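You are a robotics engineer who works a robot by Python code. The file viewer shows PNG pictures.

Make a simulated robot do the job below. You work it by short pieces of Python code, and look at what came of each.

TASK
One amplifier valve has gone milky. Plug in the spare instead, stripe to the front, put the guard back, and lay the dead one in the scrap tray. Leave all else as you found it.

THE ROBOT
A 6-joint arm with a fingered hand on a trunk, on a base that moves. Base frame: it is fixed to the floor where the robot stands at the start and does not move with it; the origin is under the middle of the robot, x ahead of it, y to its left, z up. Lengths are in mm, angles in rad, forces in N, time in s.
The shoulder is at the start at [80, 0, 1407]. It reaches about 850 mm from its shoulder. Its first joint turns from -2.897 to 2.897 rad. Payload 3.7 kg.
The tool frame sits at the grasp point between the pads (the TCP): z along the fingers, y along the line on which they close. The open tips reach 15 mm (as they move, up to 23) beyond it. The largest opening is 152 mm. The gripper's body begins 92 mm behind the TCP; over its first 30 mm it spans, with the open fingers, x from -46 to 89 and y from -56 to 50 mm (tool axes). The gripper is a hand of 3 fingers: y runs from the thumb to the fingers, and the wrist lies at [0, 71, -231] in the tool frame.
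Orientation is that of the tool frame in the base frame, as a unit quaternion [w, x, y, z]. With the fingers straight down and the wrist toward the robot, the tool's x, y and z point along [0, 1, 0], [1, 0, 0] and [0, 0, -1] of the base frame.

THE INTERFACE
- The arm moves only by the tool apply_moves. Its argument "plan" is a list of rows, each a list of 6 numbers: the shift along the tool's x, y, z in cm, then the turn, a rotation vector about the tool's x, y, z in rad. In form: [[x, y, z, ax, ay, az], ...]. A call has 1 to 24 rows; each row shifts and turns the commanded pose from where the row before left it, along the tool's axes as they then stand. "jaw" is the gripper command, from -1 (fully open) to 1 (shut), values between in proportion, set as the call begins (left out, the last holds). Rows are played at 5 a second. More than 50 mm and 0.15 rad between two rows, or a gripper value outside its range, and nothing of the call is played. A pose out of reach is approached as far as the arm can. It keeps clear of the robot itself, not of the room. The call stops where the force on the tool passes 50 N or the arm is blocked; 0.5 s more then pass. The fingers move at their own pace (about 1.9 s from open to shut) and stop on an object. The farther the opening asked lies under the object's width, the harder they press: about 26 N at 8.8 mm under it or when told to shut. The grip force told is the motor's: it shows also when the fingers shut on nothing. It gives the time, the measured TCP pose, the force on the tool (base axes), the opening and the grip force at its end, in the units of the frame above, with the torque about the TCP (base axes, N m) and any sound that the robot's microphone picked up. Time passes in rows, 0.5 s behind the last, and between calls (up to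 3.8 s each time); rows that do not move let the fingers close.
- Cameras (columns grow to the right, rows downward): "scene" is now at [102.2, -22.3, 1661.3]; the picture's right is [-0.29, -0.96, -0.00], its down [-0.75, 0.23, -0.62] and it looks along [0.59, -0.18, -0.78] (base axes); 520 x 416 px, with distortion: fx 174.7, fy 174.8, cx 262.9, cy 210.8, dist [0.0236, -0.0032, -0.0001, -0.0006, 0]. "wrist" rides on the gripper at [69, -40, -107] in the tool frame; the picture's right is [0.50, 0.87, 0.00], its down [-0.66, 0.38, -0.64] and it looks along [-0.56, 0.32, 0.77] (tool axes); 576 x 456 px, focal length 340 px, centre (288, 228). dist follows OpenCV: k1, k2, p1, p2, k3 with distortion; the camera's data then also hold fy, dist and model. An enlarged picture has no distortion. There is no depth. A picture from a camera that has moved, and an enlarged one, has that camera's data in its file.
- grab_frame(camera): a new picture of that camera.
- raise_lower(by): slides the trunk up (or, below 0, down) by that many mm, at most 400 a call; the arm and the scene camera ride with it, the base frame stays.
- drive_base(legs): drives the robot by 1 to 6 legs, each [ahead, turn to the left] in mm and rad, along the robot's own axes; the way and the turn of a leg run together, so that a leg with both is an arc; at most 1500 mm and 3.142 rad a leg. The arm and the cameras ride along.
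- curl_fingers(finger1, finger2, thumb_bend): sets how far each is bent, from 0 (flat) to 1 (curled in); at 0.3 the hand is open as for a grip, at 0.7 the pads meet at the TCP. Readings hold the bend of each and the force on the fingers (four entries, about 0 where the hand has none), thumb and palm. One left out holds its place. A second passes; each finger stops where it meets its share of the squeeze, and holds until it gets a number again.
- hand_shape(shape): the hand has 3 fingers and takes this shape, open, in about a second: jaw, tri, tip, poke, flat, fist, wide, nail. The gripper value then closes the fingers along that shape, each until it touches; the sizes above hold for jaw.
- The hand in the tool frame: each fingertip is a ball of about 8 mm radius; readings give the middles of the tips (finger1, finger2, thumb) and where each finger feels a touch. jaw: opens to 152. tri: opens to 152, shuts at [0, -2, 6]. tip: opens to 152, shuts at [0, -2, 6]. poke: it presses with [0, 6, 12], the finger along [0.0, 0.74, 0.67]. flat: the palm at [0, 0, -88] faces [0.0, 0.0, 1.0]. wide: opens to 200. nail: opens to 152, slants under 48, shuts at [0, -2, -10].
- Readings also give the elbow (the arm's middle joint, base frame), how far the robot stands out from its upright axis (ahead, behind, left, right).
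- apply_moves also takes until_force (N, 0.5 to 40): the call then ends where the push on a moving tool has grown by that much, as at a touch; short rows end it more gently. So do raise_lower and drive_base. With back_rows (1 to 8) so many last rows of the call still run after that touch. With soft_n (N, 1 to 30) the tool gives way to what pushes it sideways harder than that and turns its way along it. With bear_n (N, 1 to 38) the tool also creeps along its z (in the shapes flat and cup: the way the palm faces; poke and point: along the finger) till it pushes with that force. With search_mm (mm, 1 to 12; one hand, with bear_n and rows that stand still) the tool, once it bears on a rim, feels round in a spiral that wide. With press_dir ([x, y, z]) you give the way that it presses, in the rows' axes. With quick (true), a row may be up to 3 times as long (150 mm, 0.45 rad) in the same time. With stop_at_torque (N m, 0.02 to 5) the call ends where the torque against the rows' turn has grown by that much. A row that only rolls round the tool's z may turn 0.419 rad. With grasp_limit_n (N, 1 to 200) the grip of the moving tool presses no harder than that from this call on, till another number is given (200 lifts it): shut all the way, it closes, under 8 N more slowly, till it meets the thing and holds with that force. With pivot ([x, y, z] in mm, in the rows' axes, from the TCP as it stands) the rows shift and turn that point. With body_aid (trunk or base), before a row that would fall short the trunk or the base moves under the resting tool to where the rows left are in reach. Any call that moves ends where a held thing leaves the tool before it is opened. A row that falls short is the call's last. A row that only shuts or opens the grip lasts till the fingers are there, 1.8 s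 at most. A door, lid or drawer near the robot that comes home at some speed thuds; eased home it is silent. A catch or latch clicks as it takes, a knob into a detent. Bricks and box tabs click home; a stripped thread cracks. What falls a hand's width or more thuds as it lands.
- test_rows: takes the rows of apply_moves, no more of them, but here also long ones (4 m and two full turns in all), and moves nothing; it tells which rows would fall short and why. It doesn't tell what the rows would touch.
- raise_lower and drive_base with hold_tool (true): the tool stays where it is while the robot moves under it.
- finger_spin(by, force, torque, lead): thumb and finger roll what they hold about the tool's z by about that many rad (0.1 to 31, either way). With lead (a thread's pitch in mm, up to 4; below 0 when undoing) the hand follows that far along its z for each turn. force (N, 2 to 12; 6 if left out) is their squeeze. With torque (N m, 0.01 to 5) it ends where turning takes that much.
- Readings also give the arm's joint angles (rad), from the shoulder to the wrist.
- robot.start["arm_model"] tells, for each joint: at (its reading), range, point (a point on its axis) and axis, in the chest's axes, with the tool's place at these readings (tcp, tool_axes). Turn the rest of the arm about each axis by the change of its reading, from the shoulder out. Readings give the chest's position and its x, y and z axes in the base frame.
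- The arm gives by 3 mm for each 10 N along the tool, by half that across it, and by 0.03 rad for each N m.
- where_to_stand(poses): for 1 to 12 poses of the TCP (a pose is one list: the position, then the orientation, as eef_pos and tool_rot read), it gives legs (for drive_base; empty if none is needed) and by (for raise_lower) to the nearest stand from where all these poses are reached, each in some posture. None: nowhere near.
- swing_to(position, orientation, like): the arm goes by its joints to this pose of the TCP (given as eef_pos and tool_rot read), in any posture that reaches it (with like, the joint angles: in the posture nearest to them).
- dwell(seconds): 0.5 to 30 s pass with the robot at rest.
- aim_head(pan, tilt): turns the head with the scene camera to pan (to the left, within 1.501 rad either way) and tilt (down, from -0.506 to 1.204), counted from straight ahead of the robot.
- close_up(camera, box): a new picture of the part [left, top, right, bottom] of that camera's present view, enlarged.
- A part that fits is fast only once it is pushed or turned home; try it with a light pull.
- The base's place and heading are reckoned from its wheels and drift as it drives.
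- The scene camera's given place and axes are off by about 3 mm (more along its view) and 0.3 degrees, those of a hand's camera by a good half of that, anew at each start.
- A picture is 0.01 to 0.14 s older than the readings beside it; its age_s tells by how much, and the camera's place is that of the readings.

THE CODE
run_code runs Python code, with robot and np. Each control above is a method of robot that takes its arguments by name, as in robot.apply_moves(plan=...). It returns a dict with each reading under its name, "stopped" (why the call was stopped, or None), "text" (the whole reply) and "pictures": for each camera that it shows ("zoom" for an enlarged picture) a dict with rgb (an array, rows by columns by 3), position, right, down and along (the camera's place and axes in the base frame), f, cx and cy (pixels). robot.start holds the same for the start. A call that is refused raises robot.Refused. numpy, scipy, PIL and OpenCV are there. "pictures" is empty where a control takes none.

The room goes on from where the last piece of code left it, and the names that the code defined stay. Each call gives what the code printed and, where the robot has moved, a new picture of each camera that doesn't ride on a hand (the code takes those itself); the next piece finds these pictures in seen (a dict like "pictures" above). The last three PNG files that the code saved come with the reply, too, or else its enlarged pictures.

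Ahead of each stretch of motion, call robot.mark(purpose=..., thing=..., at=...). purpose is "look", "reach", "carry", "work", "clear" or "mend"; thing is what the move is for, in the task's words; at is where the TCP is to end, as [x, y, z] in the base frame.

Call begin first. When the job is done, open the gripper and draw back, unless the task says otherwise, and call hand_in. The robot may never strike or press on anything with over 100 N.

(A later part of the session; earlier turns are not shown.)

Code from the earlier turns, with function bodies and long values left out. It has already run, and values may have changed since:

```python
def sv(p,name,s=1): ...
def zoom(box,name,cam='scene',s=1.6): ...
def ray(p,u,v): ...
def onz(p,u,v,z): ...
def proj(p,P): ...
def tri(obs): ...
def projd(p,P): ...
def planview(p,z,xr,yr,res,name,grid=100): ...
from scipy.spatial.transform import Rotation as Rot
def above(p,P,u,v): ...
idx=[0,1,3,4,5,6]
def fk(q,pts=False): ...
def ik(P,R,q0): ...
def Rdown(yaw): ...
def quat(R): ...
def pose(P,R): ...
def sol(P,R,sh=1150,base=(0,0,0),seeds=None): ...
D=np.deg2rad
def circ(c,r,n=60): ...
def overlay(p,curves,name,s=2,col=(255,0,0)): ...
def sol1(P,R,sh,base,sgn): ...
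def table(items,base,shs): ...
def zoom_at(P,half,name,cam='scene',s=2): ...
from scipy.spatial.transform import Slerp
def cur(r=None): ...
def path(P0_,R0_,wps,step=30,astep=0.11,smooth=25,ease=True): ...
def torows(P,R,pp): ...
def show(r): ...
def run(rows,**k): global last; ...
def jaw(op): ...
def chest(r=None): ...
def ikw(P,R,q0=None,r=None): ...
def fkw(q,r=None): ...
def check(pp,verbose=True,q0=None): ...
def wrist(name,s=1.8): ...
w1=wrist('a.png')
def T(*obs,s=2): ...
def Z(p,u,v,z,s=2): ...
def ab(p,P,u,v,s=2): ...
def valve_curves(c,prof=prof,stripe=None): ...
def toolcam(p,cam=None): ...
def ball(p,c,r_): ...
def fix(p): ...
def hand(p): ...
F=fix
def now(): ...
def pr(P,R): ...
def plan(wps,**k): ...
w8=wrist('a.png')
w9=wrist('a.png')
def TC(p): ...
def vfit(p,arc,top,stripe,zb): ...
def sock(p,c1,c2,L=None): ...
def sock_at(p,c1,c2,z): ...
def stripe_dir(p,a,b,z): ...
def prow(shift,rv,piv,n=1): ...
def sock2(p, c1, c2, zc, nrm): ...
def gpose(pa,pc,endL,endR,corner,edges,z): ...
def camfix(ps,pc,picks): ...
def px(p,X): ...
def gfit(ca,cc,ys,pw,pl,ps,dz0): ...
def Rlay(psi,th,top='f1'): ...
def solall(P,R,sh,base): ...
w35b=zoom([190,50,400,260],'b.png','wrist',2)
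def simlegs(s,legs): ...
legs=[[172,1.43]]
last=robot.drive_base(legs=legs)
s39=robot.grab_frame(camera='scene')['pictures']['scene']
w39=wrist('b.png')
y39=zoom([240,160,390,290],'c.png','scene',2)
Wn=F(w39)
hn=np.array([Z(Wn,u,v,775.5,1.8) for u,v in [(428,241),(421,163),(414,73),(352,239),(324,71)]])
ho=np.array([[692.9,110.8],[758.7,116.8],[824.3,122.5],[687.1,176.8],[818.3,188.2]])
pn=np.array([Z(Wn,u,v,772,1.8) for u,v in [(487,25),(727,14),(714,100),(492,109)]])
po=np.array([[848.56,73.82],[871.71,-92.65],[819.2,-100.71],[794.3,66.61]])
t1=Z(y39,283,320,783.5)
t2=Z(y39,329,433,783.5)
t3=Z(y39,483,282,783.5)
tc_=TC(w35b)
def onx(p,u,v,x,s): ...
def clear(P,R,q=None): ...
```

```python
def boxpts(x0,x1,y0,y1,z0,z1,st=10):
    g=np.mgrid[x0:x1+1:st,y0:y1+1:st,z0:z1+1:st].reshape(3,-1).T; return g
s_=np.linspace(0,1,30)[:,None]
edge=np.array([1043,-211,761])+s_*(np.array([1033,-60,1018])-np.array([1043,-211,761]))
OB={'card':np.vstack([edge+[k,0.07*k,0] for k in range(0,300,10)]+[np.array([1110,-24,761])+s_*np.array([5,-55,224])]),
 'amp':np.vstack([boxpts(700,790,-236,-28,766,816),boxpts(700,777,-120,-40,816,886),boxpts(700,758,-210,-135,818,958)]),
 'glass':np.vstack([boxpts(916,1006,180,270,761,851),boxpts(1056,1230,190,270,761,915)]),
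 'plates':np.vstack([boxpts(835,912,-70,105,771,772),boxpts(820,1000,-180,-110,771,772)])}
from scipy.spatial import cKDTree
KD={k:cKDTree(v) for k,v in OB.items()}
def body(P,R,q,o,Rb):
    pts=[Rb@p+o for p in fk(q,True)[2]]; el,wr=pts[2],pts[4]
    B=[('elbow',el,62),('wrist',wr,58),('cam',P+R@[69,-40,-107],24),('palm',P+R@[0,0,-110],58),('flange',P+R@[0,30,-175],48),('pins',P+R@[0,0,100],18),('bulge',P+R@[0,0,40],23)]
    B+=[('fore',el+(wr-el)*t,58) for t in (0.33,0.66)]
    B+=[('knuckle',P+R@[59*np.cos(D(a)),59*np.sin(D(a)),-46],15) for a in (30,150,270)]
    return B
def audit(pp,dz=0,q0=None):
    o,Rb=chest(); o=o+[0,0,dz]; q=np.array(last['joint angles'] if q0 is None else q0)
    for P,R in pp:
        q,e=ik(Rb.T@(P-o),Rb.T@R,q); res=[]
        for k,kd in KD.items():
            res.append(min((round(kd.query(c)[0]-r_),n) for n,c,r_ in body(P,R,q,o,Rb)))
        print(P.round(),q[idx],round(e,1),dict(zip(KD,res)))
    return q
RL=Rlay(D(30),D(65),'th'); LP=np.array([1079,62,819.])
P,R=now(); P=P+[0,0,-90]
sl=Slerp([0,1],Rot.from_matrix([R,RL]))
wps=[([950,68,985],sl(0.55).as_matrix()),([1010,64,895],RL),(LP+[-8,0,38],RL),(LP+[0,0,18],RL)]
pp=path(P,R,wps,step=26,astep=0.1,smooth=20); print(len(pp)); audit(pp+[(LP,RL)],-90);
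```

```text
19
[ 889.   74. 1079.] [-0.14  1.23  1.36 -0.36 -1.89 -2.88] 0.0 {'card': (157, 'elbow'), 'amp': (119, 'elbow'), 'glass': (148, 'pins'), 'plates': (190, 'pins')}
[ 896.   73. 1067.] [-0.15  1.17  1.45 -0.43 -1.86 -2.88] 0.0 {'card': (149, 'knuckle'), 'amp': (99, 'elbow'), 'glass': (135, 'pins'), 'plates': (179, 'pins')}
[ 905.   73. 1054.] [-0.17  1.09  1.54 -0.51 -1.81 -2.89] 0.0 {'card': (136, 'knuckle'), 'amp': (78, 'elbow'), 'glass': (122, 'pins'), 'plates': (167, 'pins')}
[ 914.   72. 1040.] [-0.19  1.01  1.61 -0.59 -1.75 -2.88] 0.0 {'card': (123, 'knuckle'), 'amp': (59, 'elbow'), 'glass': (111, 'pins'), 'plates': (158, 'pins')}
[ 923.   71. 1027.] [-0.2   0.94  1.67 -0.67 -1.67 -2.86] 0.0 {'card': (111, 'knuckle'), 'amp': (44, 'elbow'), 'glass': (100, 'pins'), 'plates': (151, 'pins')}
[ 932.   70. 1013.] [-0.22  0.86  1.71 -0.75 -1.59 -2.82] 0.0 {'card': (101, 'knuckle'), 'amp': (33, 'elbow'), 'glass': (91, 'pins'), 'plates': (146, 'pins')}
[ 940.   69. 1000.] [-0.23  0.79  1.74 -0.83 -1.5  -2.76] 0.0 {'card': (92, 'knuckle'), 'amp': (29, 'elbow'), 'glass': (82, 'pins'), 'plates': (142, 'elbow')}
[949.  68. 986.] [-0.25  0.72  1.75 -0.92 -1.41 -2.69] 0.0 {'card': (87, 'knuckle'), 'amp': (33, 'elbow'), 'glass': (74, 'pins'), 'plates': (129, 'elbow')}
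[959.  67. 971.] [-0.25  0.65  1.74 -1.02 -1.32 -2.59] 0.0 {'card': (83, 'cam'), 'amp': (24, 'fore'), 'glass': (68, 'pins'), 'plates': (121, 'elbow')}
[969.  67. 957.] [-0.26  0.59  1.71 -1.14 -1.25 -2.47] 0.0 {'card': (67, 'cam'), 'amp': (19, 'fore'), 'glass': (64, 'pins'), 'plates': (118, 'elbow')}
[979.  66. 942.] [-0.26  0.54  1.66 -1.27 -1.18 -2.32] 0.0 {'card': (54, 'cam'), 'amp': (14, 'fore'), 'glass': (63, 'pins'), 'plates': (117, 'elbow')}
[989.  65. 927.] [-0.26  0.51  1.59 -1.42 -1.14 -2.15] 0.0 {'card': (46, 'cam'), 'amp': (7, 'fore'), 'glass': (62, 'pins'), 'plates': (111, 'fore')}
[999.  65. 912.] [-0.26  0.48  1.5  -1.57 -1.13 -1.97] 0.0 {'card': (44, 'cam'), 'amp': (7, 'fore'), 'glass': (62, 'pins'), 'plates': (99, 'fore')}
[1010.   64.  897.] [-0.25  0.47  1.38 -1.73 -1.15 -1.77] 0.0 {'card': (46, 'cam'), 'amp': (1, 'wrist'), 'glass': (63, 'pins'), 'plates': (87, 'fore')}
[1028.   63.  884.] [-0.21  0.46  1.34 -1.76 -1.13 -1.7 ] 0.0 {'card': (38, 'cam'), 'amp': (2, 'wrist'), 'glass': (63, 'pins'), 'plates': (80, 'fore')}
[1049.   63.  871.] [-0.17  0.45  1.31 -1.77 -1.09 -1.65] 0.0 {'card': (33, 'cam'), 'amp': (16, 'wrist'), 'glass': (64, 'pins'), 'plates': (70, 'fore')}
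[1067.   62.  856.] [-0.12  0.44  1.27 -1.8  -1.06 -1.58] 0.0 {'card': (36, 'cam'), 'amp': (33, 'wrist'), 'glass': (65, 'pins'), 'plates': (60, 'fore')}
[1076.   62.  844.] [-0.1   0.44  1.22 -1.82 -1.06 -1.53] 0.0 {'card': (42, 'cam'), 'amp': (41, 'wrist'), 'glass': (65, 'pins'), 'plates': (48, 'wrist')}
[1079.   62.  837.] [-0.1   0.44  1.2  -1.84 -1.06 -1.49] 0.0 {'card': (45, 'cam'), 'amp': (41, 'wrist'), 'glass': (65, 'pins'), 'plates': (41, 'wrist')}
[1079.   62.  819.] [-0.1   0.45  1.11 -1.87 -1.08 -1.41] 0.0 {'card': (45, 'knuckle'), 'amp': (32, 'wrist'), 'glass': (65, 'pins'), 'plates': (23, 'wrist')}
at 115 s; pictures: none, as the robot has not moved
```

```python
OB['glass']=np.vstack([boxpts(916,1006,180,270,761,851),boxpts(1056,1230,190,270,761,801),boxpts(1062,1122,200,260,801,871),boxpts(1150,1210,208,268,801,915)]); KD['glass']=cKDTree(OB['glass'])
wps=[([985,100,1045],sl(0.5).as_matrix()),([1058,104,965],RL),([1074,84,895],RL),(LP+[0,2,36],RL),(LP+[0,0,18],RL)]
pp=path(P,R,wps,step=26,astep=0.1,smooth=22); print(len(pp)); audit(pp+[(LP,RL)],-90);
```

```text
20
[ 892.   76. 1082.] [-0.13  1.24  1.34 -0.36 -1.89 -2.88] 0.0 {'card': (157, 'elbow'), 'amp': (123, 'elbow'), 'glass': (148, 'pins'), 'plates': (193, 'pins')}
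[ 905.   80. 1077.] [-0.14  1.2   1.4  -0.42 -1.85 -2.89] 0.0 {'card': (152, 'knuckle'), 'amp': (111, 'elbow'), 'glass': (138, 'pins'), 'plates': (189, 'pins')}
[ 921.   84. 1071.] [-0.14  1.14  1.47 -0.49 -1.79 -2.89] 0.0 {'card': (141, 'knuckle'), 'amp': (97, 'elbow'), 'glass': (129, 'pins'), 'plates': (186, 'pins')}
[ 936.   88. 1065.] [-0.14  1.09  1.52 -0.56 -1.71 -2.89] 0.0 {'card': (130, 'knuckle'), 'amp': (85, 'elbow'), 'glass': (120, 'pins'), 'plates': (187, 'pins')}
[ 952.   92. 1058.] [-0.14  1.04  1.56 -0.63 -1.64 -2.88] 0.0 {'card': (119, 'knuckle'), 'amp': (74, 'elbow'), 'glass': (113, 'pins'), 'plates': (191, 'pins')}
[ 967.   96. 1052.] [-0.14  0.98  1.59 -0.7  -1.55 -2.85] 0.0 {'card': (109, 'knuckle'), 'amp': (65, 'elbow'), 'glass': (107, 'pins'), 'plates': (190, 'elbow')}
[ 982.   99. 1045.] [-0.14  0.93  1.61 -0.78 -1.46 -2.8 ] 0.0 {'card': (100, 'knuckle'), 'amp': (58, 'elbow'), 'glass': (100, 'pins'), 'plates': (174, 'elbow')}
[ 995.  101. 1034.] [-0.15  0.87  1.62 -0.86 -1.36 -2.74] 0.0 {'card': (90, 'knuckle'), 'amp': (51, 'elbow'), 'glass': (88, 'pins'), 'plates': (158, 'elbow')}
[1006.  101. 1022.] [-0.15  0.8   1.62 -0.96 -1.27 -2.65] 0.0 {'card': (82, 'knuckle'), 'amp': (49, 'elbow'), 'glass': (78, 'pins'), 'plates': (143, 'elbow')}
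[1018.  102. 1009.] [-0.16  0.74  1.6  -1.08 -1.18 -2.53] 0.0 {'card': (77, 'knuckle'), 'amp': (51, 'elbow'), 'glass': (72, 'pins'), 'plates': (132, 'elbow')}
[1029.  102.  997.] [-0.16  0.7   1.56 -1.21 -1.11 -2.38] 0.0 {'card': (77, 'knuckle'), 'amp': (51, 'fore'), 'glass': (66, 'pins'), 'plates': (125, 'elbow')}
[1040.  103.  984.] [-0.15  0.66  1.5  -1.37 -1.06 -2.21] 0.0 {'card': (70, 'cam'), 'amp': (49, 'fore'), 'glass': (56, 'pins'), 'plates': (120, 'elbow')}
[1051.  103.  972.] [-0.15  0.63  1.41 -1.54 -1.04 -2.01] 0.0 {'card': (54, 'cam'), 'amp': (50, 'fore'), 'glass': (47, 'pins'), 'plates': (118, 'elbow')}
[1060.  100.  954.] [-0.14  0.61  1.35 -1.66 -1.04 -1.86] 0.0 {'card': (40, 'cam'), 'amp': (53, 'fore'), 'glass': (45, 'pins'), 'plates': (115, 'fore')}
[1066.   94.  931.] [-0.12  0.57  1.33 -1.69 -1.03 -1.8 ] 0.0 {'card': (31, 'cam'), 'amp': (53, 'fore'), 'glass': (49, 'pins'), 'plates': (103, 'fore')}
[1071.   87.  907.] [-0.11  0.53  1.3  -1.72 -1.03 -1.72] 0.0 {'card': (32, 'cam'), 'amp': (48, 'fore'), 'glass': (55, 'pins'), 'plates': (91, 'fore')}
[1075.   78.  883.] [-0.11  0.49  1.28 -1.76 -1.03 -1.65] 0.0 {'card': (35, 'cam'), 'amp': (45, 'fore'), 'glass': (60, 'pins'), 'plates': (81, 'fore')}
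[1078.   68.  860.] [-0.1   0.46  1.25 -1.79 -1.04 -1.58] 0.0 {'card': (38, 'cam'), 'amp': (43, 'wrist'), 'glass': (61, 'pins'), 'plates': (64, 'fore')}
[1079.   63.  845.] [-0.1   0.44  1.22 -1.82 -1.05 -1.53] 0.0 {'card': (42, 'cam'), 'amp': (44, 'wrist'), 'glass': (64, 'pins'), 'plates': (49, 'wrist')}
[1079.   62.  837.] [-0.1   0.44  1.2  -1.84 -1.06 -1.49] 0.0 {'card': (45, 'cam'), 'amp': (41, 'wrist'), 'glass': (65, 'pins'), 'plates': (41, 'wrist')}
[1079.   62.  819.] [-0.1   0.45  1.11 -1.87 -1.08 -1.41] 0.0 {'card': (45, 'knuckle'), 'amp': (32, 'wrist'), 'glass': (65, 'pins'), 'plates': (23, 'wrist')}
at 115 s; pictures: none, as the robot has not moved
```

```python
robot.mark(purpose='carry',thing='milky valve',at=LP.tolist())
last=robot.raise_lower(by=-90); show(last)
P,R=now(); sl=Slerp([0,1],Rot.from_matrix([R,RL]))
wps=[([985,100,1045],sl(0.5).as_matrix()),([1057,104,968],RL)]
pp=path(P,R,wps,step=28,astep=0.11,smooth=22); rows=torows(P,R,pp); t=robot.test_rows(plan=rows)['text']; print(len(rows),t)
if 'every row' in t:
    run(rows); pr(*now()); print(last['elbow'])
    w40=wrist('a.png'); y40=zoom([190,170,370,320],'b.png','scene',2)
```

```text
t 116.6 stop None P [ 885.9   74.9 1086. ] yaw 244.8 z [0.002, 0.008, -1.0]
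 F [-0.8, 0.1, -0.5] T [0.0, 0.0, 0.01] w 25.8 grip 19.7 ff [14.5, 19.1, 0.1, 0.0, 18.9, 0.0]
 tips [[14.9, 8.6, 5.2], [-18.4, 10.7, 4.9], [-0.4, -18.4, 5.4]] q [-0.129, 1.267, 0.0, 1.3, -0.321, -1.901, -2.871] chest [868.2, -578.7, 1181.9]
  ['touch: [[10.5, 6.4, 6.0], [-14.4, 9.8, 4.9], [-1.4, -13.5, 4.4]]']
14 every row is in reach
fingertips at the last pose, as now bent (base frame): [[1066.0, 91.0, 956.0], [1049.0, 119.0, 955.0], [1069.0, 109.0, 981.0]]
t 119.9 stop None P [1057.1  103.9  965.6] yaw 210.3 z [0.783, 0.459, -0.419]
 F [0.0, 0.5, -1.4] T [-0.03, 0.02, 0.02] w 26.0 grip 14.5 ff [9.1, 13.7, 0.0, 0.1, 13.5, 0.0]
 tips [[14.9, 8.6, 5.2], [-18.4, 11.1, 5.2], [-0.4, -18.4, 5.4]] q [-0.14, 0.627, 0.0, 1.353, -1.646, -1.033, -1.894] chest [868.2, -578.6, 1181.9]
  ['touch: [[9.5, 6.2, 6.1], [-13.8, 9.2, 5.1], [-0.9, -13.6, 5.1]]', "joints allow a turn about the tool's z of: [1.92, -0.698]"]
hand [1058.32  103.74  967.07] yaw 210.25 z [0.7834, 0.4596, -0.4184]
[862.9, -268.1, 926.7]
at 120 s; pictures: scene, a.png, b.png
```

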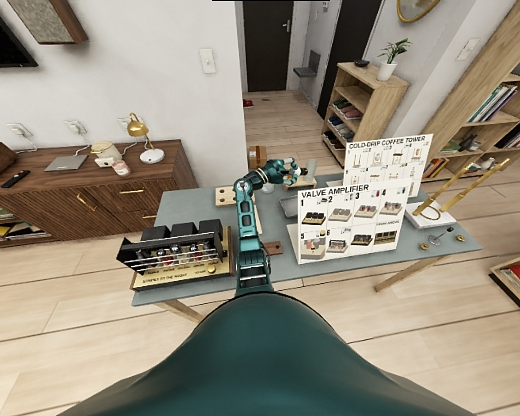

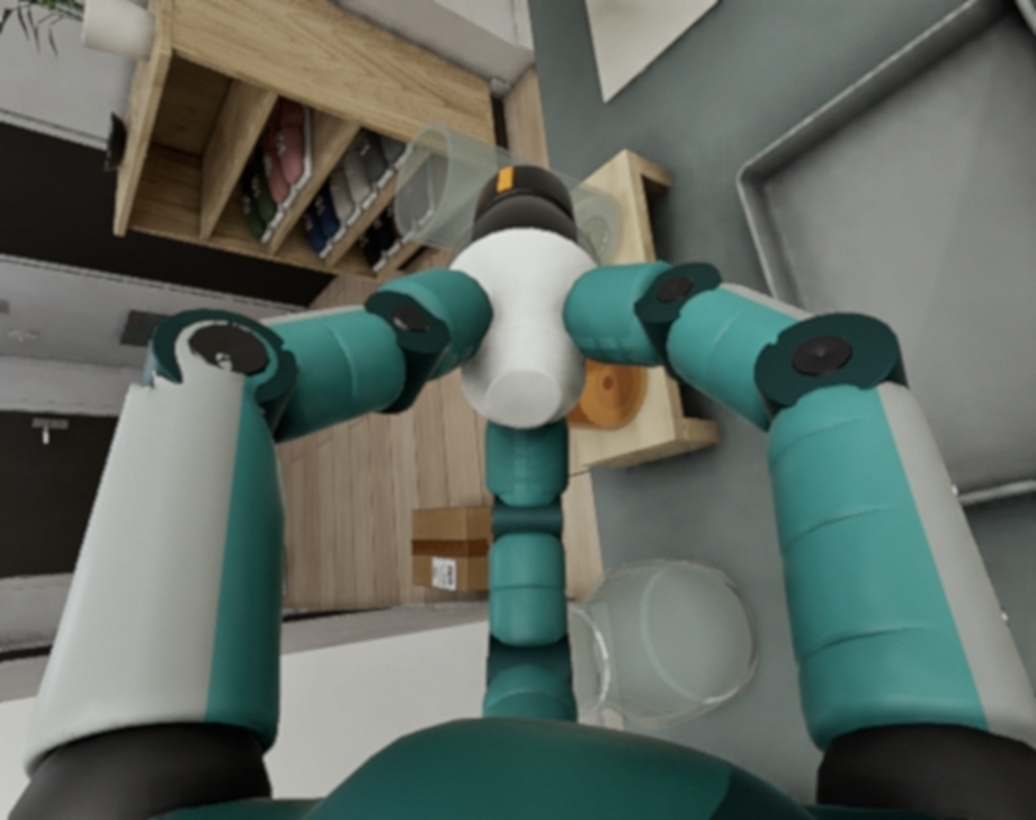

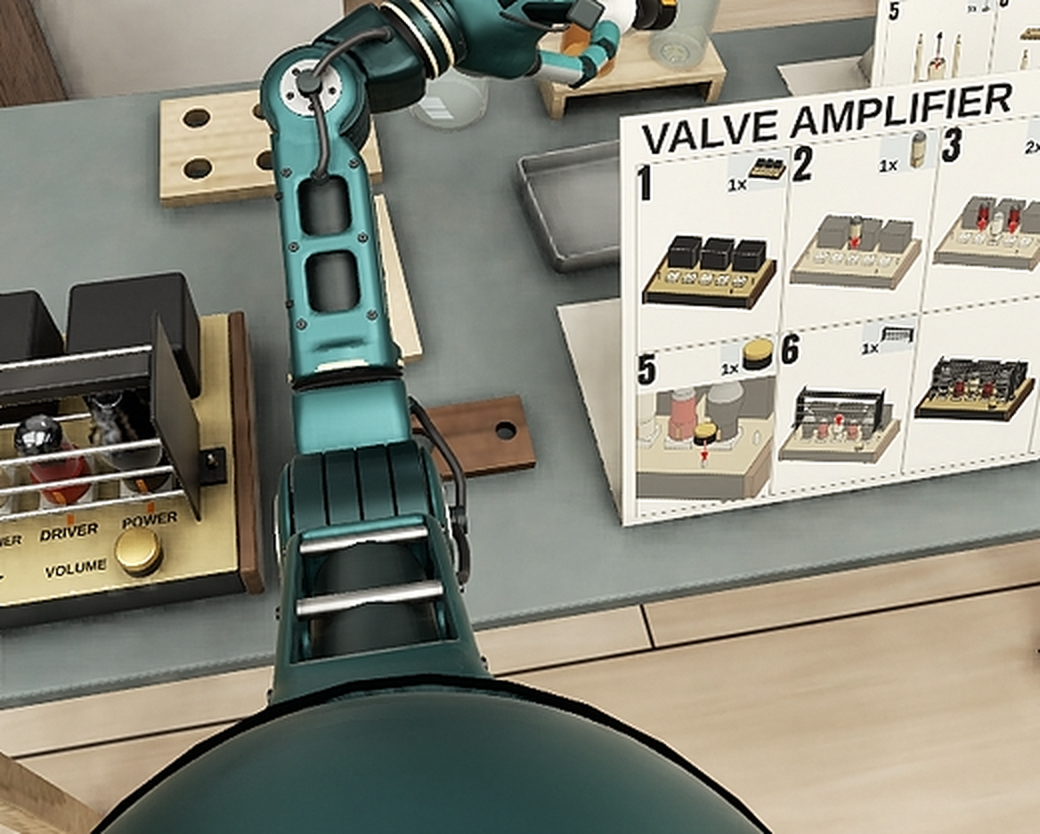

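```python
Wn=F(w40); a=Z(Wn,735,170,783.5,1.8); b=Z(Wn,975,3,783.5,1.8); c=Z(Wn,1000,490,783.5,1.8); print(a,b,c)
tu=np.array([np.cos(D(9)),np.sin(D(9)),0]); tv=np.array([-tu[1],tu[0],0]); ctr=a-87*tu-58*tv; print('centre',ctr,(c-ctr)@tu)
P,R=now()
wps=[([1074,84,895],RL),(LP+[0,2,36],RL),(LP+[0,0,16],RL)]
pp=path(P,R,wps,step=22,smooth=18); audit(pp); rows=torows(P,R,pp); t=robot.test_rows(plan=rows)['text']; print(len(rows),t)
if 'every row' in t and np.linalg.norm(ctr[:2]-[1110,80])<12:
    run(rows); pr(*now()); print(last['elbow'])
    w41=wrist('a.png'); y41=zoom([220,170,340,270],'b.png','scene',2)
```

```text
[1198.29  150.74  783.5 ] [1210.83   45.88  783.5 ] [1029.24   70.85  783.5 ]
centre [1121.44   79.84  783.5 ] -92.47171297280377
[1060.  101.  959.] [-0.13  0.61  1.35 -1.65 -1.03 -1.88] 0.0 {'card': (41, 'cam'), 'amp': (54, 'fore'), 'glass': (44, 'pins'), 'plates': (117, 'elbow')}
[1064.   97.  943.] [-0.13  0.59  1.34 -1.67 -1.03 -1.83] 0.0 {'card': (34, 'cam'), 'amp': (56, 'fore'), 'glass': (48, 'pins'), 'plates': (108, 'fore')}
[1068.   92.  925.] [-0.12  0.56  1.32 -1.7  -1.03 -1.78] 0.0 {'card': (30, 'cam'), 'amp': (51, 'fore'), 'glass': (50, 'pins'), 'plates': (99, 'fore')}
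[1071.   87.  906.] [-0.11  0.54  1.29 -1.73 -1.03 -1.72] 0.0 {'card': (32, 'cam'), 'amp': (48, 'fore'), 'glass': (55, 'pins'), 'plates': (91, 'fore')}
[1075.   80.  888.] [-0.11  0.51  1.28 -1.75 -1.03 -1.67] 0.0 {'card': (35, 'cam'), 'amp': (46, 'fore'), 'glass': (61, 'pins'), 'plates': (83, 'fore')}
[1077.   72.  871.] [-0.1   0.48  1.26 -1.78 -1.04 -1.61] 0.0 {'card': (36, 'cam'), 'amp': (44, 'wrist'), 'glass': (60, 'pins'), 'plates': (72, 'fore')}
[1079.   65.  853.] [-0.1   0.45  1.24 -1.81 -1.04 -1.56] 0.0 {'card': (40, 'cam'), 'amp': (44, 'wrist'), 'glass': (62, 'pins'), 'plates': (57, 'wrist')}
[1079.   63.  841.] [-0.1   0.44  1.2  -1.83 -1.05 -1.51] 0.0 {'card': (44, 'cam'), 'amp': (43, 'wrist'), 'glass': (64, 'pins'), 'plates': (45, 'wrist')}
[1079.   62.  835.] [-0.1   0.44  1.18 -1.84 -1.06 -1.49] 0.0 {'card': (46, 'cam'), 'amp': (39, 'wrist'), 'glass': (65, 'pins'), 'plates': (39, 'wrist')}
9 every row is in reach
fingertips at the last pose, as now bent (base frame): [[1086.0, 49.0, 824.0], [1069.0, 78.0, 823.0], [1089.0, 67.0, 849.0]]
t 122.2 stop None P [1078.6   61.   834.3] yaw 209.7 z [0.788, 0.451, -0.42]
 F [0.2, 0.4, -1.2] T [0.0, 0.02, -0.02] w 25.7 grip 13.5 ff [9.0, 13.2, 0.1, 0.0, 13.3, 0.0]
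 tips [[15.4, 8.8, 6.4], [-18.4, 11.1, 5.2], [-0.4, -18.4, 5.4]] q [-0.099, 0.443, 0.0, 1.175, -1.848, -1.066, -1.477] chest [868.2, -578.6, 1181.9]
  ['touch: [[10.1, 5.6, 5.9], [-14.0, 9.2, 4.8], [-1.6, -14.2, 5.4]]', "joints allow a turn about the tool's z of: [5.061, -0.873]"]
hand [1078.03   63.23  835.19] yaw 209.66 z [0.7865, 0.4529, -0.4199]
[875.0, -321.6, 888.5]
at 122 s; pictures: scene, a.png, b.png
```

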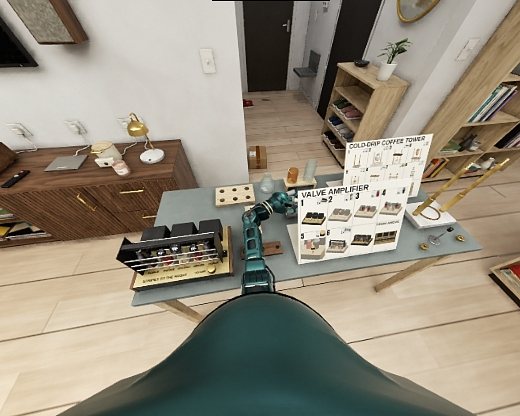

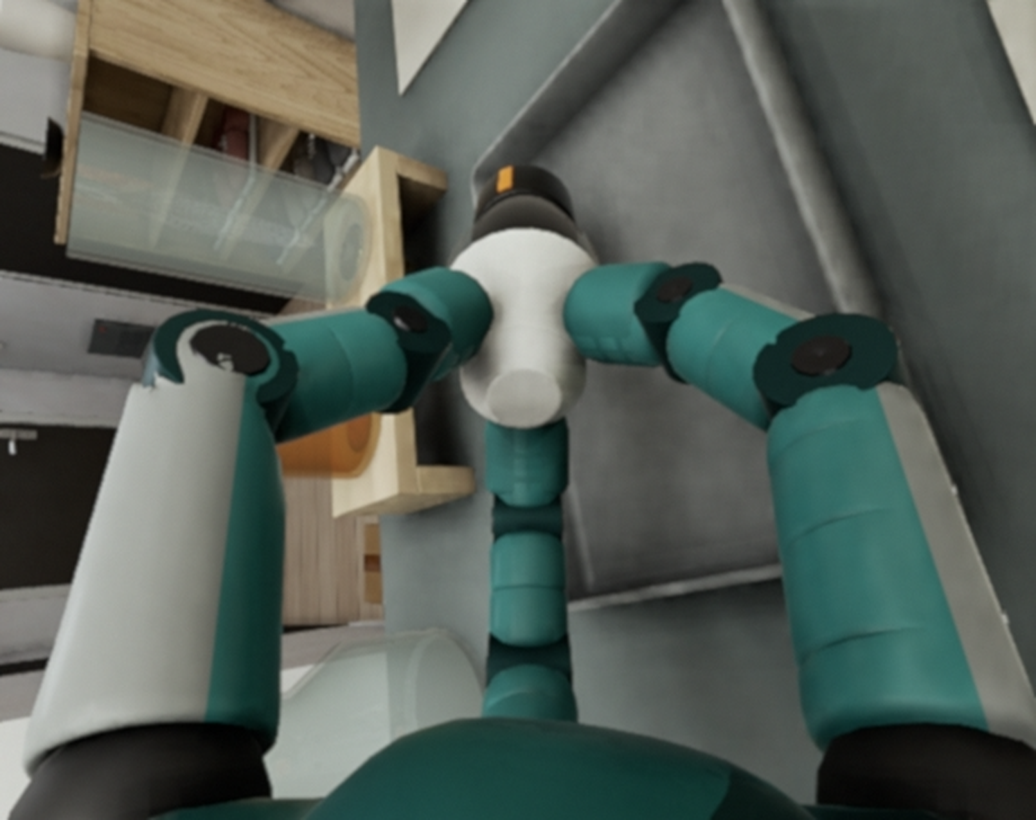

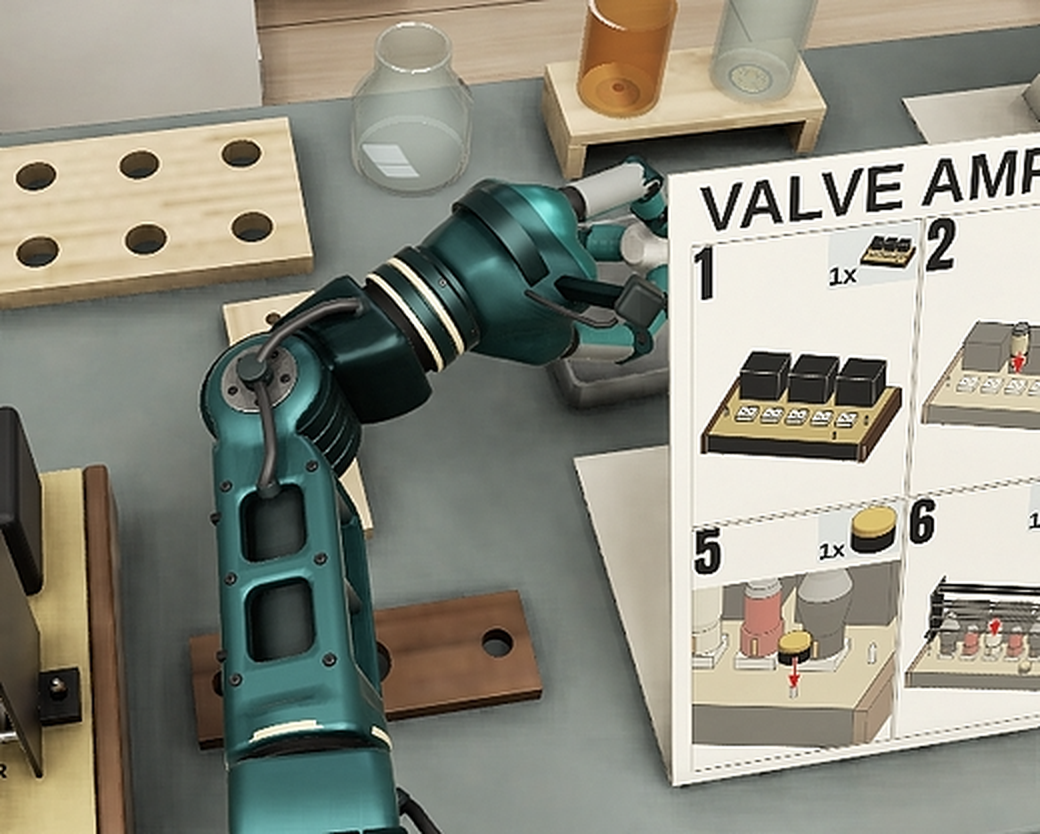

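```python
P,R=now()
pp=[(P+[3*min(1,z/8),0,-z],R) for z in (3,6.5,10,12.5,14.5,16,17.5,19,20.5,22)]
run(torows(P,R,pp),until_force=3); pr(*now())
w42=wrist('a.png'); y42=zoom([235,180,325,250],'b.png','scene',2)
```

```text
t 124.8 stop stopped in row 10: the force on the tool changed by as much as was asked; the commanded pose now lies on the row's line, as far along as the tool got P [1081.3   60.6  815.1] yaw 209.8 z [0.79, 0.454, -0.413]
 F [0.5, -0.4, 1.6] T [0.09, -0.11, -0.04] w 26.2 grip 20.0 ff [13.0, 18.2, 0.0, 0.0, 20.2, 0.0]
 tips [[16.3, 9.7, 5.3], [-18.4, 11.1, 5.2], [-0.4, -18.4, 5.4]] q [-0.094, 0.454, 0.0, 1.077, -1.902, -1.089, -1.374] chest [868.1, -578.9, 1181.9]
  ['touch: [[10.4, 6.9, 6.4], [-13.9, 8.9, 5.4], [-0.5, -13.8, 4.4]]', "joints allow a turn about the tool's z of: [5.061, -0.873]", "stopped in row 10: the force on the tool changed by as much as was asked; the commanded pose now lies on the row's line, as far along as the tool got"]
hand [1080.24   61.9   815.43] yaw 209.61 z [0.7887, 0.4552, -0.4133]
at 125 s; pictures: scene, a.png, b.png
```

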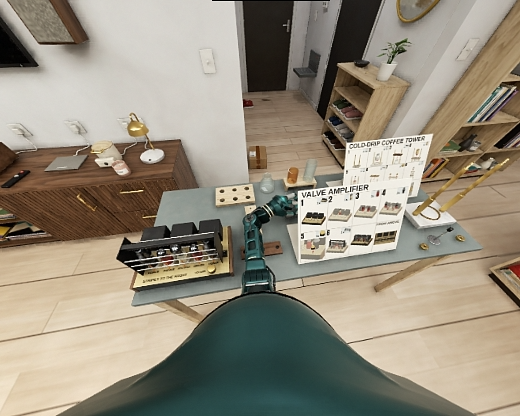

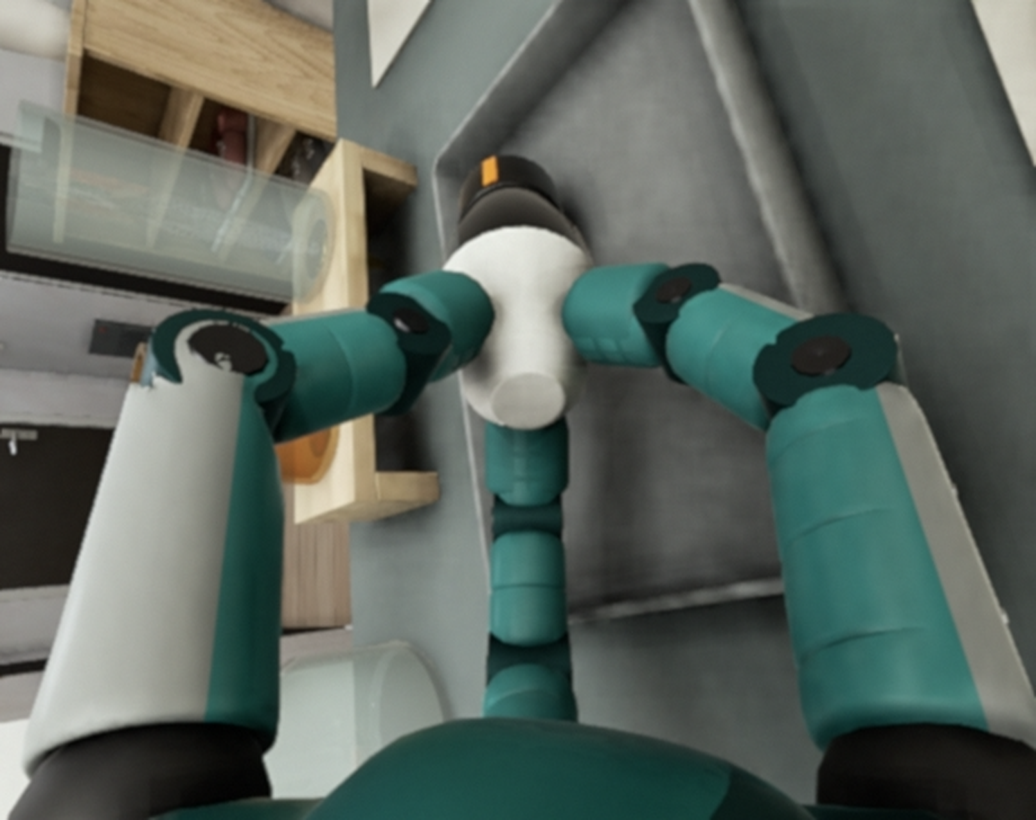

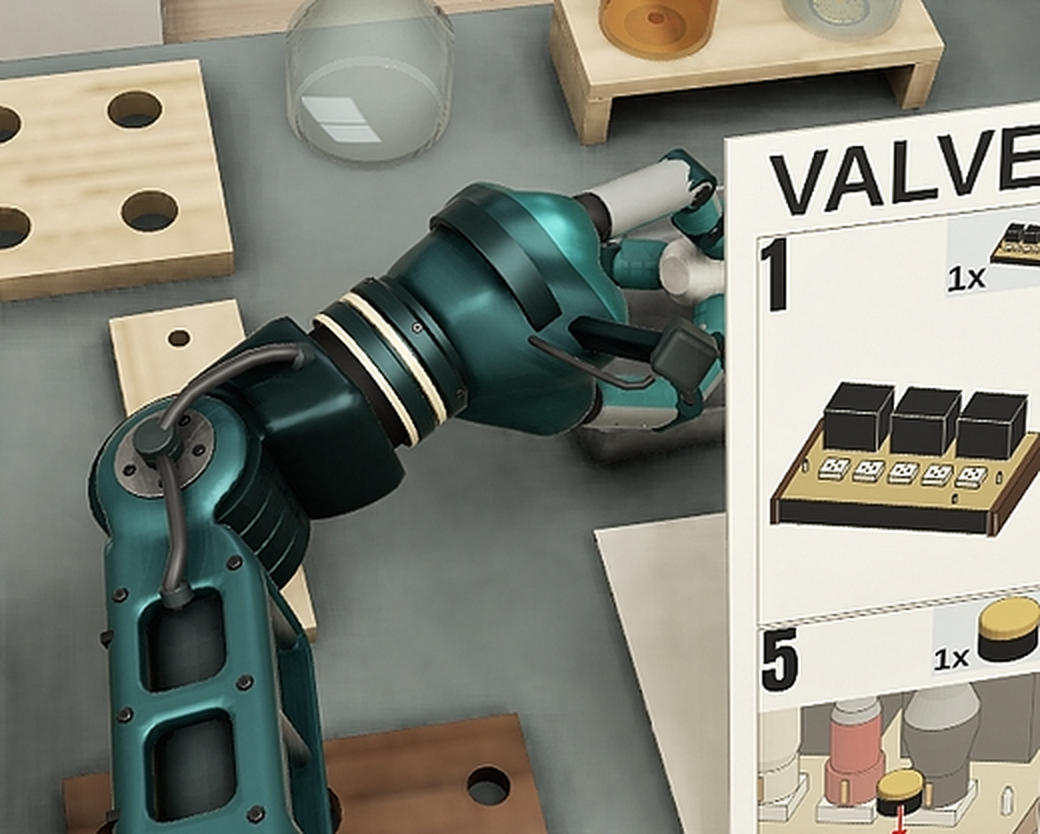

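```python
robot.mark(purpose='clear',thing='milky valve',at=[1081,61,815])
run([[0]*6],jaw=jaw(46))
w43=wrist('a.png'); y43=zoom([235,180,325,250],'b.png','scene',2)
```

```text
t 126.2 stop None P [1081.    60.8  815.8] yaw 209.8 z [0.786, 0.45, -0.424]
 F [-0.1, -0.1, 0.5] T [-0.02, -0.01, 0.01] w 44.6 grip 0.1 ff [0.0, 0.1, 0.1, 0.1, 0.1, 0.1]
 tips [[26.5, 16.0, 6.1], [-28.4, 16.5, 6.0], [-0.3, -30.6, 6.2]] q [-0.093, 0.454, 0.0, 1.084, -1.885, -1.082, -1.389] chest [868.2, -578.7, 1181.9]
  ['mean force: [-0.07, -0.15, 0.42]', "joints allow a turn about the tool's z of: [5.061, -0.873]"]
at 126 s; pictures: scene, a.png, b.png
```

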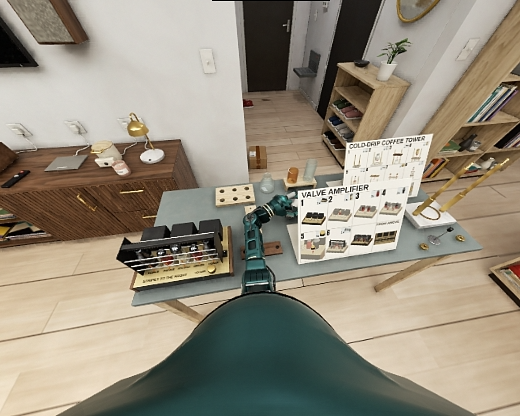

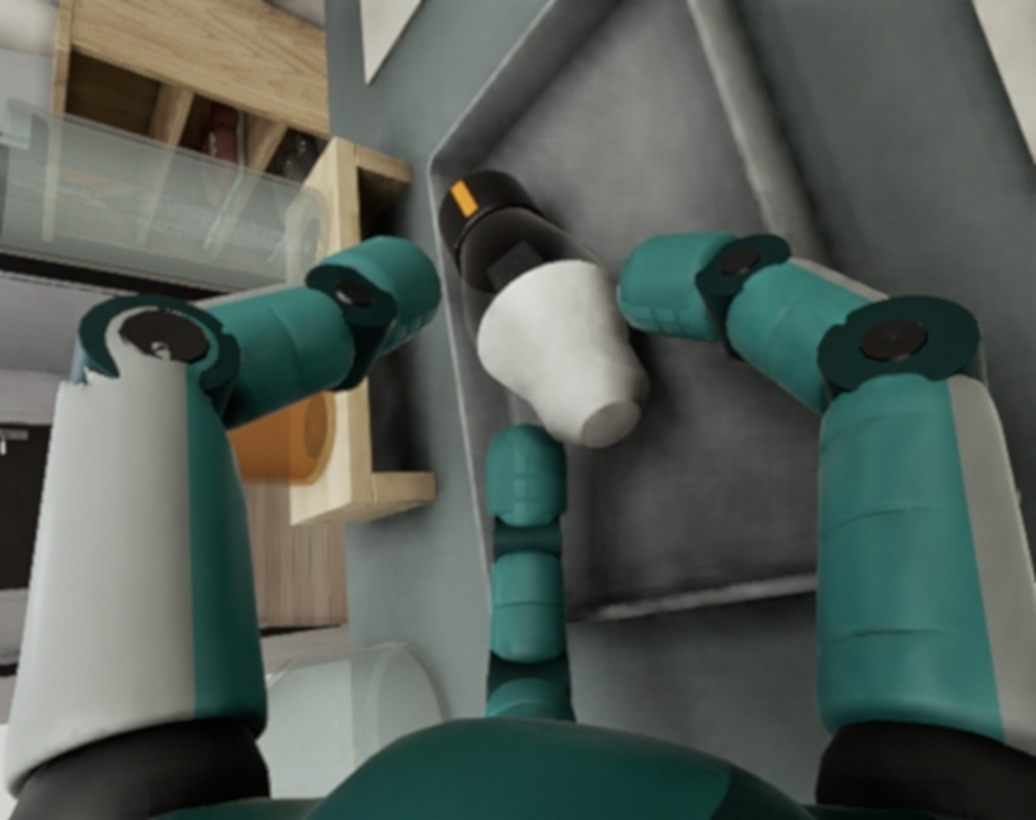

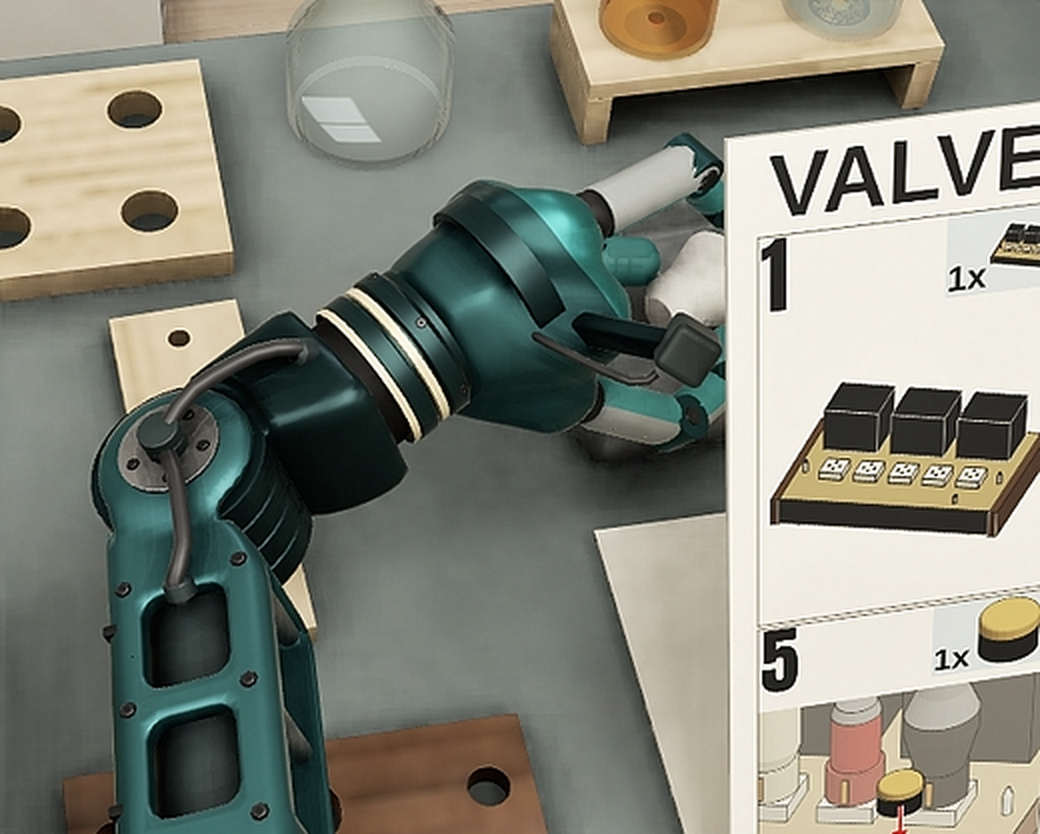

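```python
robot.mark(purpose='clear',thing='milky valve',at=[1015,105,1060])
P,R=now()
wps=[(P+[-3,1,32],RL),([1074,84,895],RL),([1057,104,965],RL)]
pp=path(P,R,wps,step=26,smooth=15); rows=torows(P,R,pp); t=robot.test_rows(plan=rows)['text']; print(len(rows),t)
if 'every row' in t:
    run(rows); w44=wrist('c.png')
    P,R=now(); pp=path(P,R,[([1040,108,1015],RL),([1020,108,1065],RL)],step=28); audit(pp); rows=torows(P,R,pp); t=robot.test_rows(plan=rows)['text']; print(t)
    if 'every row' in t: run(rows,jaw=-1)
    w45=wrist('a.png'); y45=zoom([105,205,245,300],'b.png','scene',2)
```

```text
9 every row is in reach
fingertips at the last pose, as now bent (base frame): [[1070.0, 78.0, 949.0], [1043.0, 125.0, 949.0], [1074.0, 112.0, 991.0]]
t 128.6 stop None P [1056.5  102.1  966.6] yaw 209.8 z [0.786, 0.45, -0.424]
 F [-0.1, -0.6, 0.7] T [-0.01, -0.02, 0.01] w 44.8 grip 0.1 ff [0.0, 0.0, 0.1, 0.1, 0.1, 0.1]
 tips [[27.2, 15.5, 7.0], [-27.5, 16.2, 6.0], [-0.3, -30.6, 6.2]] q [-0.145, 0.628, 0.0, 1.356, -1.641, -1.045, -1.904] chest [868.1, -578.7, 1181.9]
  ["joints allow a turn about the tool's z of: [1.745, -0.698]"]
[1052.  104.  977.] [-0.15  0.65  1.37 -1.63 -1.05 -1.94] 0.0 {'card': (54, 'cam'), 'amp': (48, 'fore'), 'glass': (49, 'pins'), 'plates': (119, 'elbow')}
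[1046.  106.  997.] [-0.16  0.67  1.39 -1.6  -1.06 -2.  ] 0.0 {'card': (68, 'cam'), 'amp': (44, 'fore'), 'glass': (58, 'pins'), 'plates': (122, 'elbow')}
[1038.  108. 1020.] [-0.18  0.71  1.42 -1.58 -1.07 -2.07] 0.0 {'card': (83, 'knuckle'), 'amp': (40, 'fore'), 'glass': (75, 'pins'), 'plates': (126, 'elbow')}
[1029.  108. 1043.] [-0.2   0.74  1.44 -1.56 -1.08 -2.13] 0.0 {'card': (87, 'knuckle'), 'amp': (38, 'fore'), 'glass': (96, 'pins'), 'plates': (132, 'elbow')}
[1023.  108. 1058.] [-0.21  0.77  1.46 -1.54 -1.1  -2.18] 0.0 {'card': (92, 'knuckle'), 'amp': (36, 'elbow'), 'glass': (110, 'pins'), 'plates': (136, 'elbow')}
[1020.  108. 1065.] [-0.22  0.78  1.46 -1.54 -1.1  -2.2 ] 0.0 {'card': (95, 'knuckle'), 'amp': (34, 'elbow'), 'glass': (117, 'pins'), 'plates': (139, 'elbow')}
every row is in reach
fingertips at the last pose, as now bent (base frame): [[1035.0, 84.0, 1047.0], [1007.0, 131.0, 1047.0], [1038.0, 117.0, 1090.0]]
t 130.2 stop None P [1020.   106.7 1065.9] yaw 209.8 z [0.786, 0.45, -0.424]
 F [-0.6, -0.5, -0.1] T [-0.01, -0.01, 0.0] w 150.6 grip 0.1 ff [0.0, 0.1, 0.1, 0.1, 0.0, 0.0]
 tips [[72.7, 41.4, 5.9], [-73.0, 42.2, 5.6], [0.5, -85.2, 5.5]] q [-0.216, 0.775, 0.0, 1.463, -1.539, -1.103, -2.194] chest [868.2, -578.7, 1181.9]
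  ["joints allow a turn about the tool's z of: [1.396, -0.524]"]
at 130 s; pictures: scene, c.png, a.png, b.png
```

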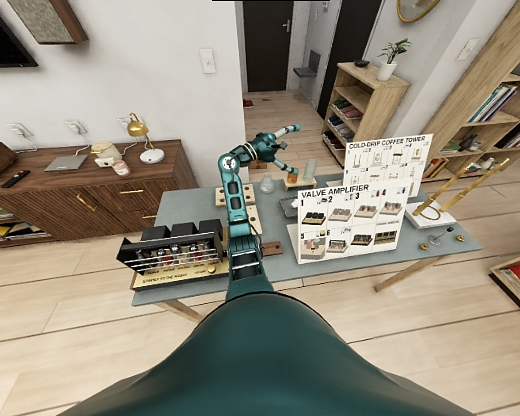

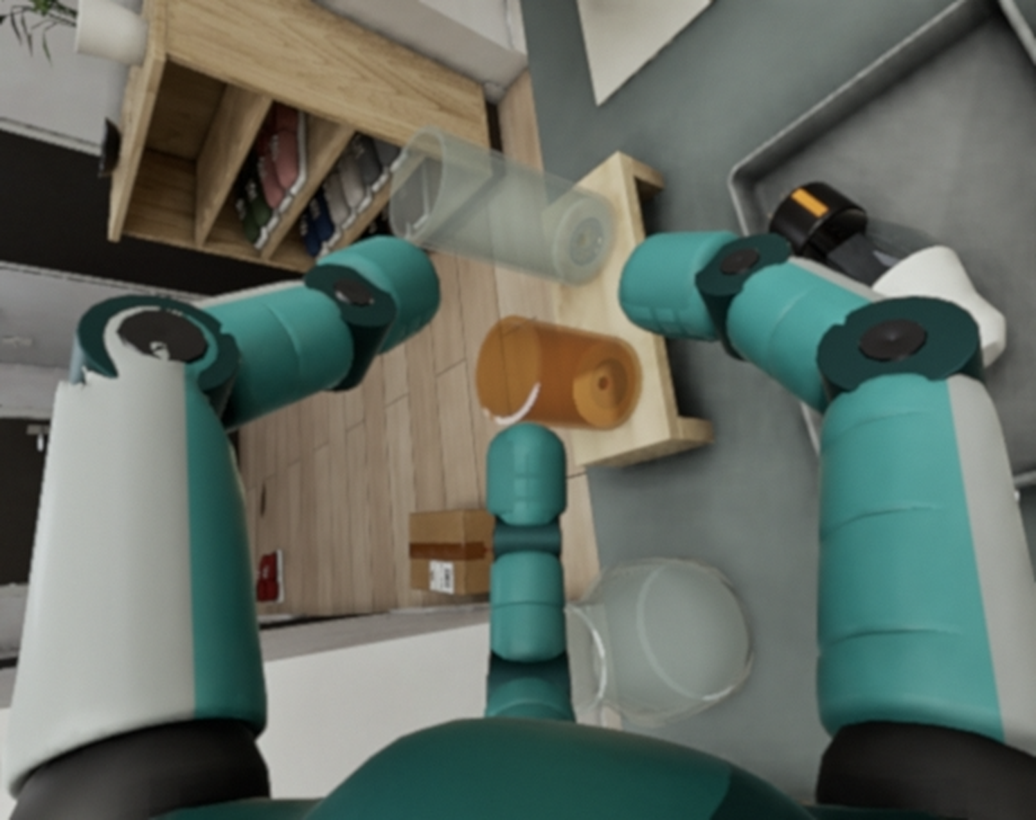

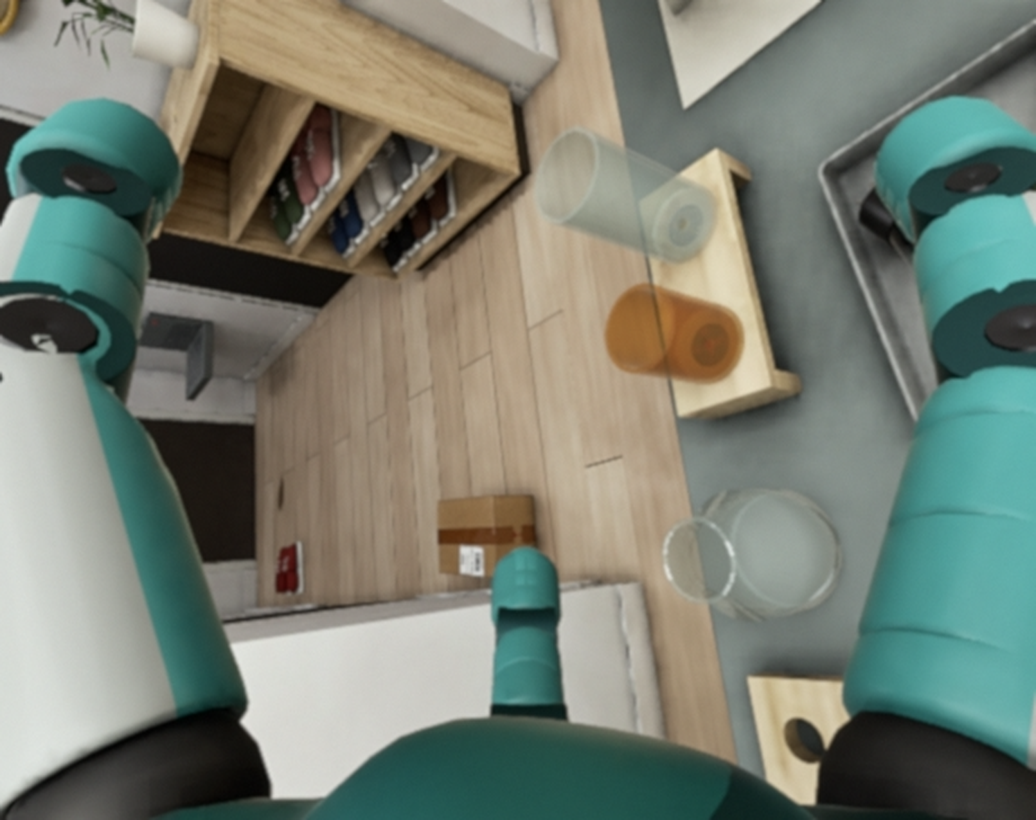

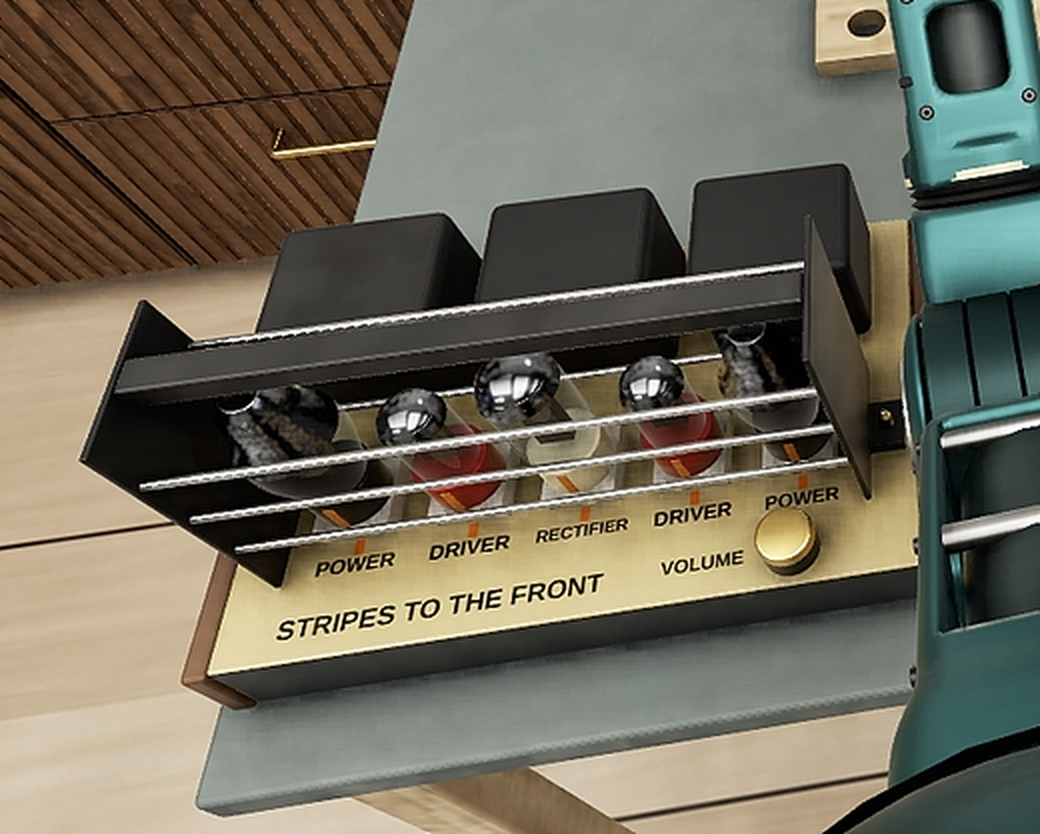

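Request:
hand_in()

```text
Handed in.
```

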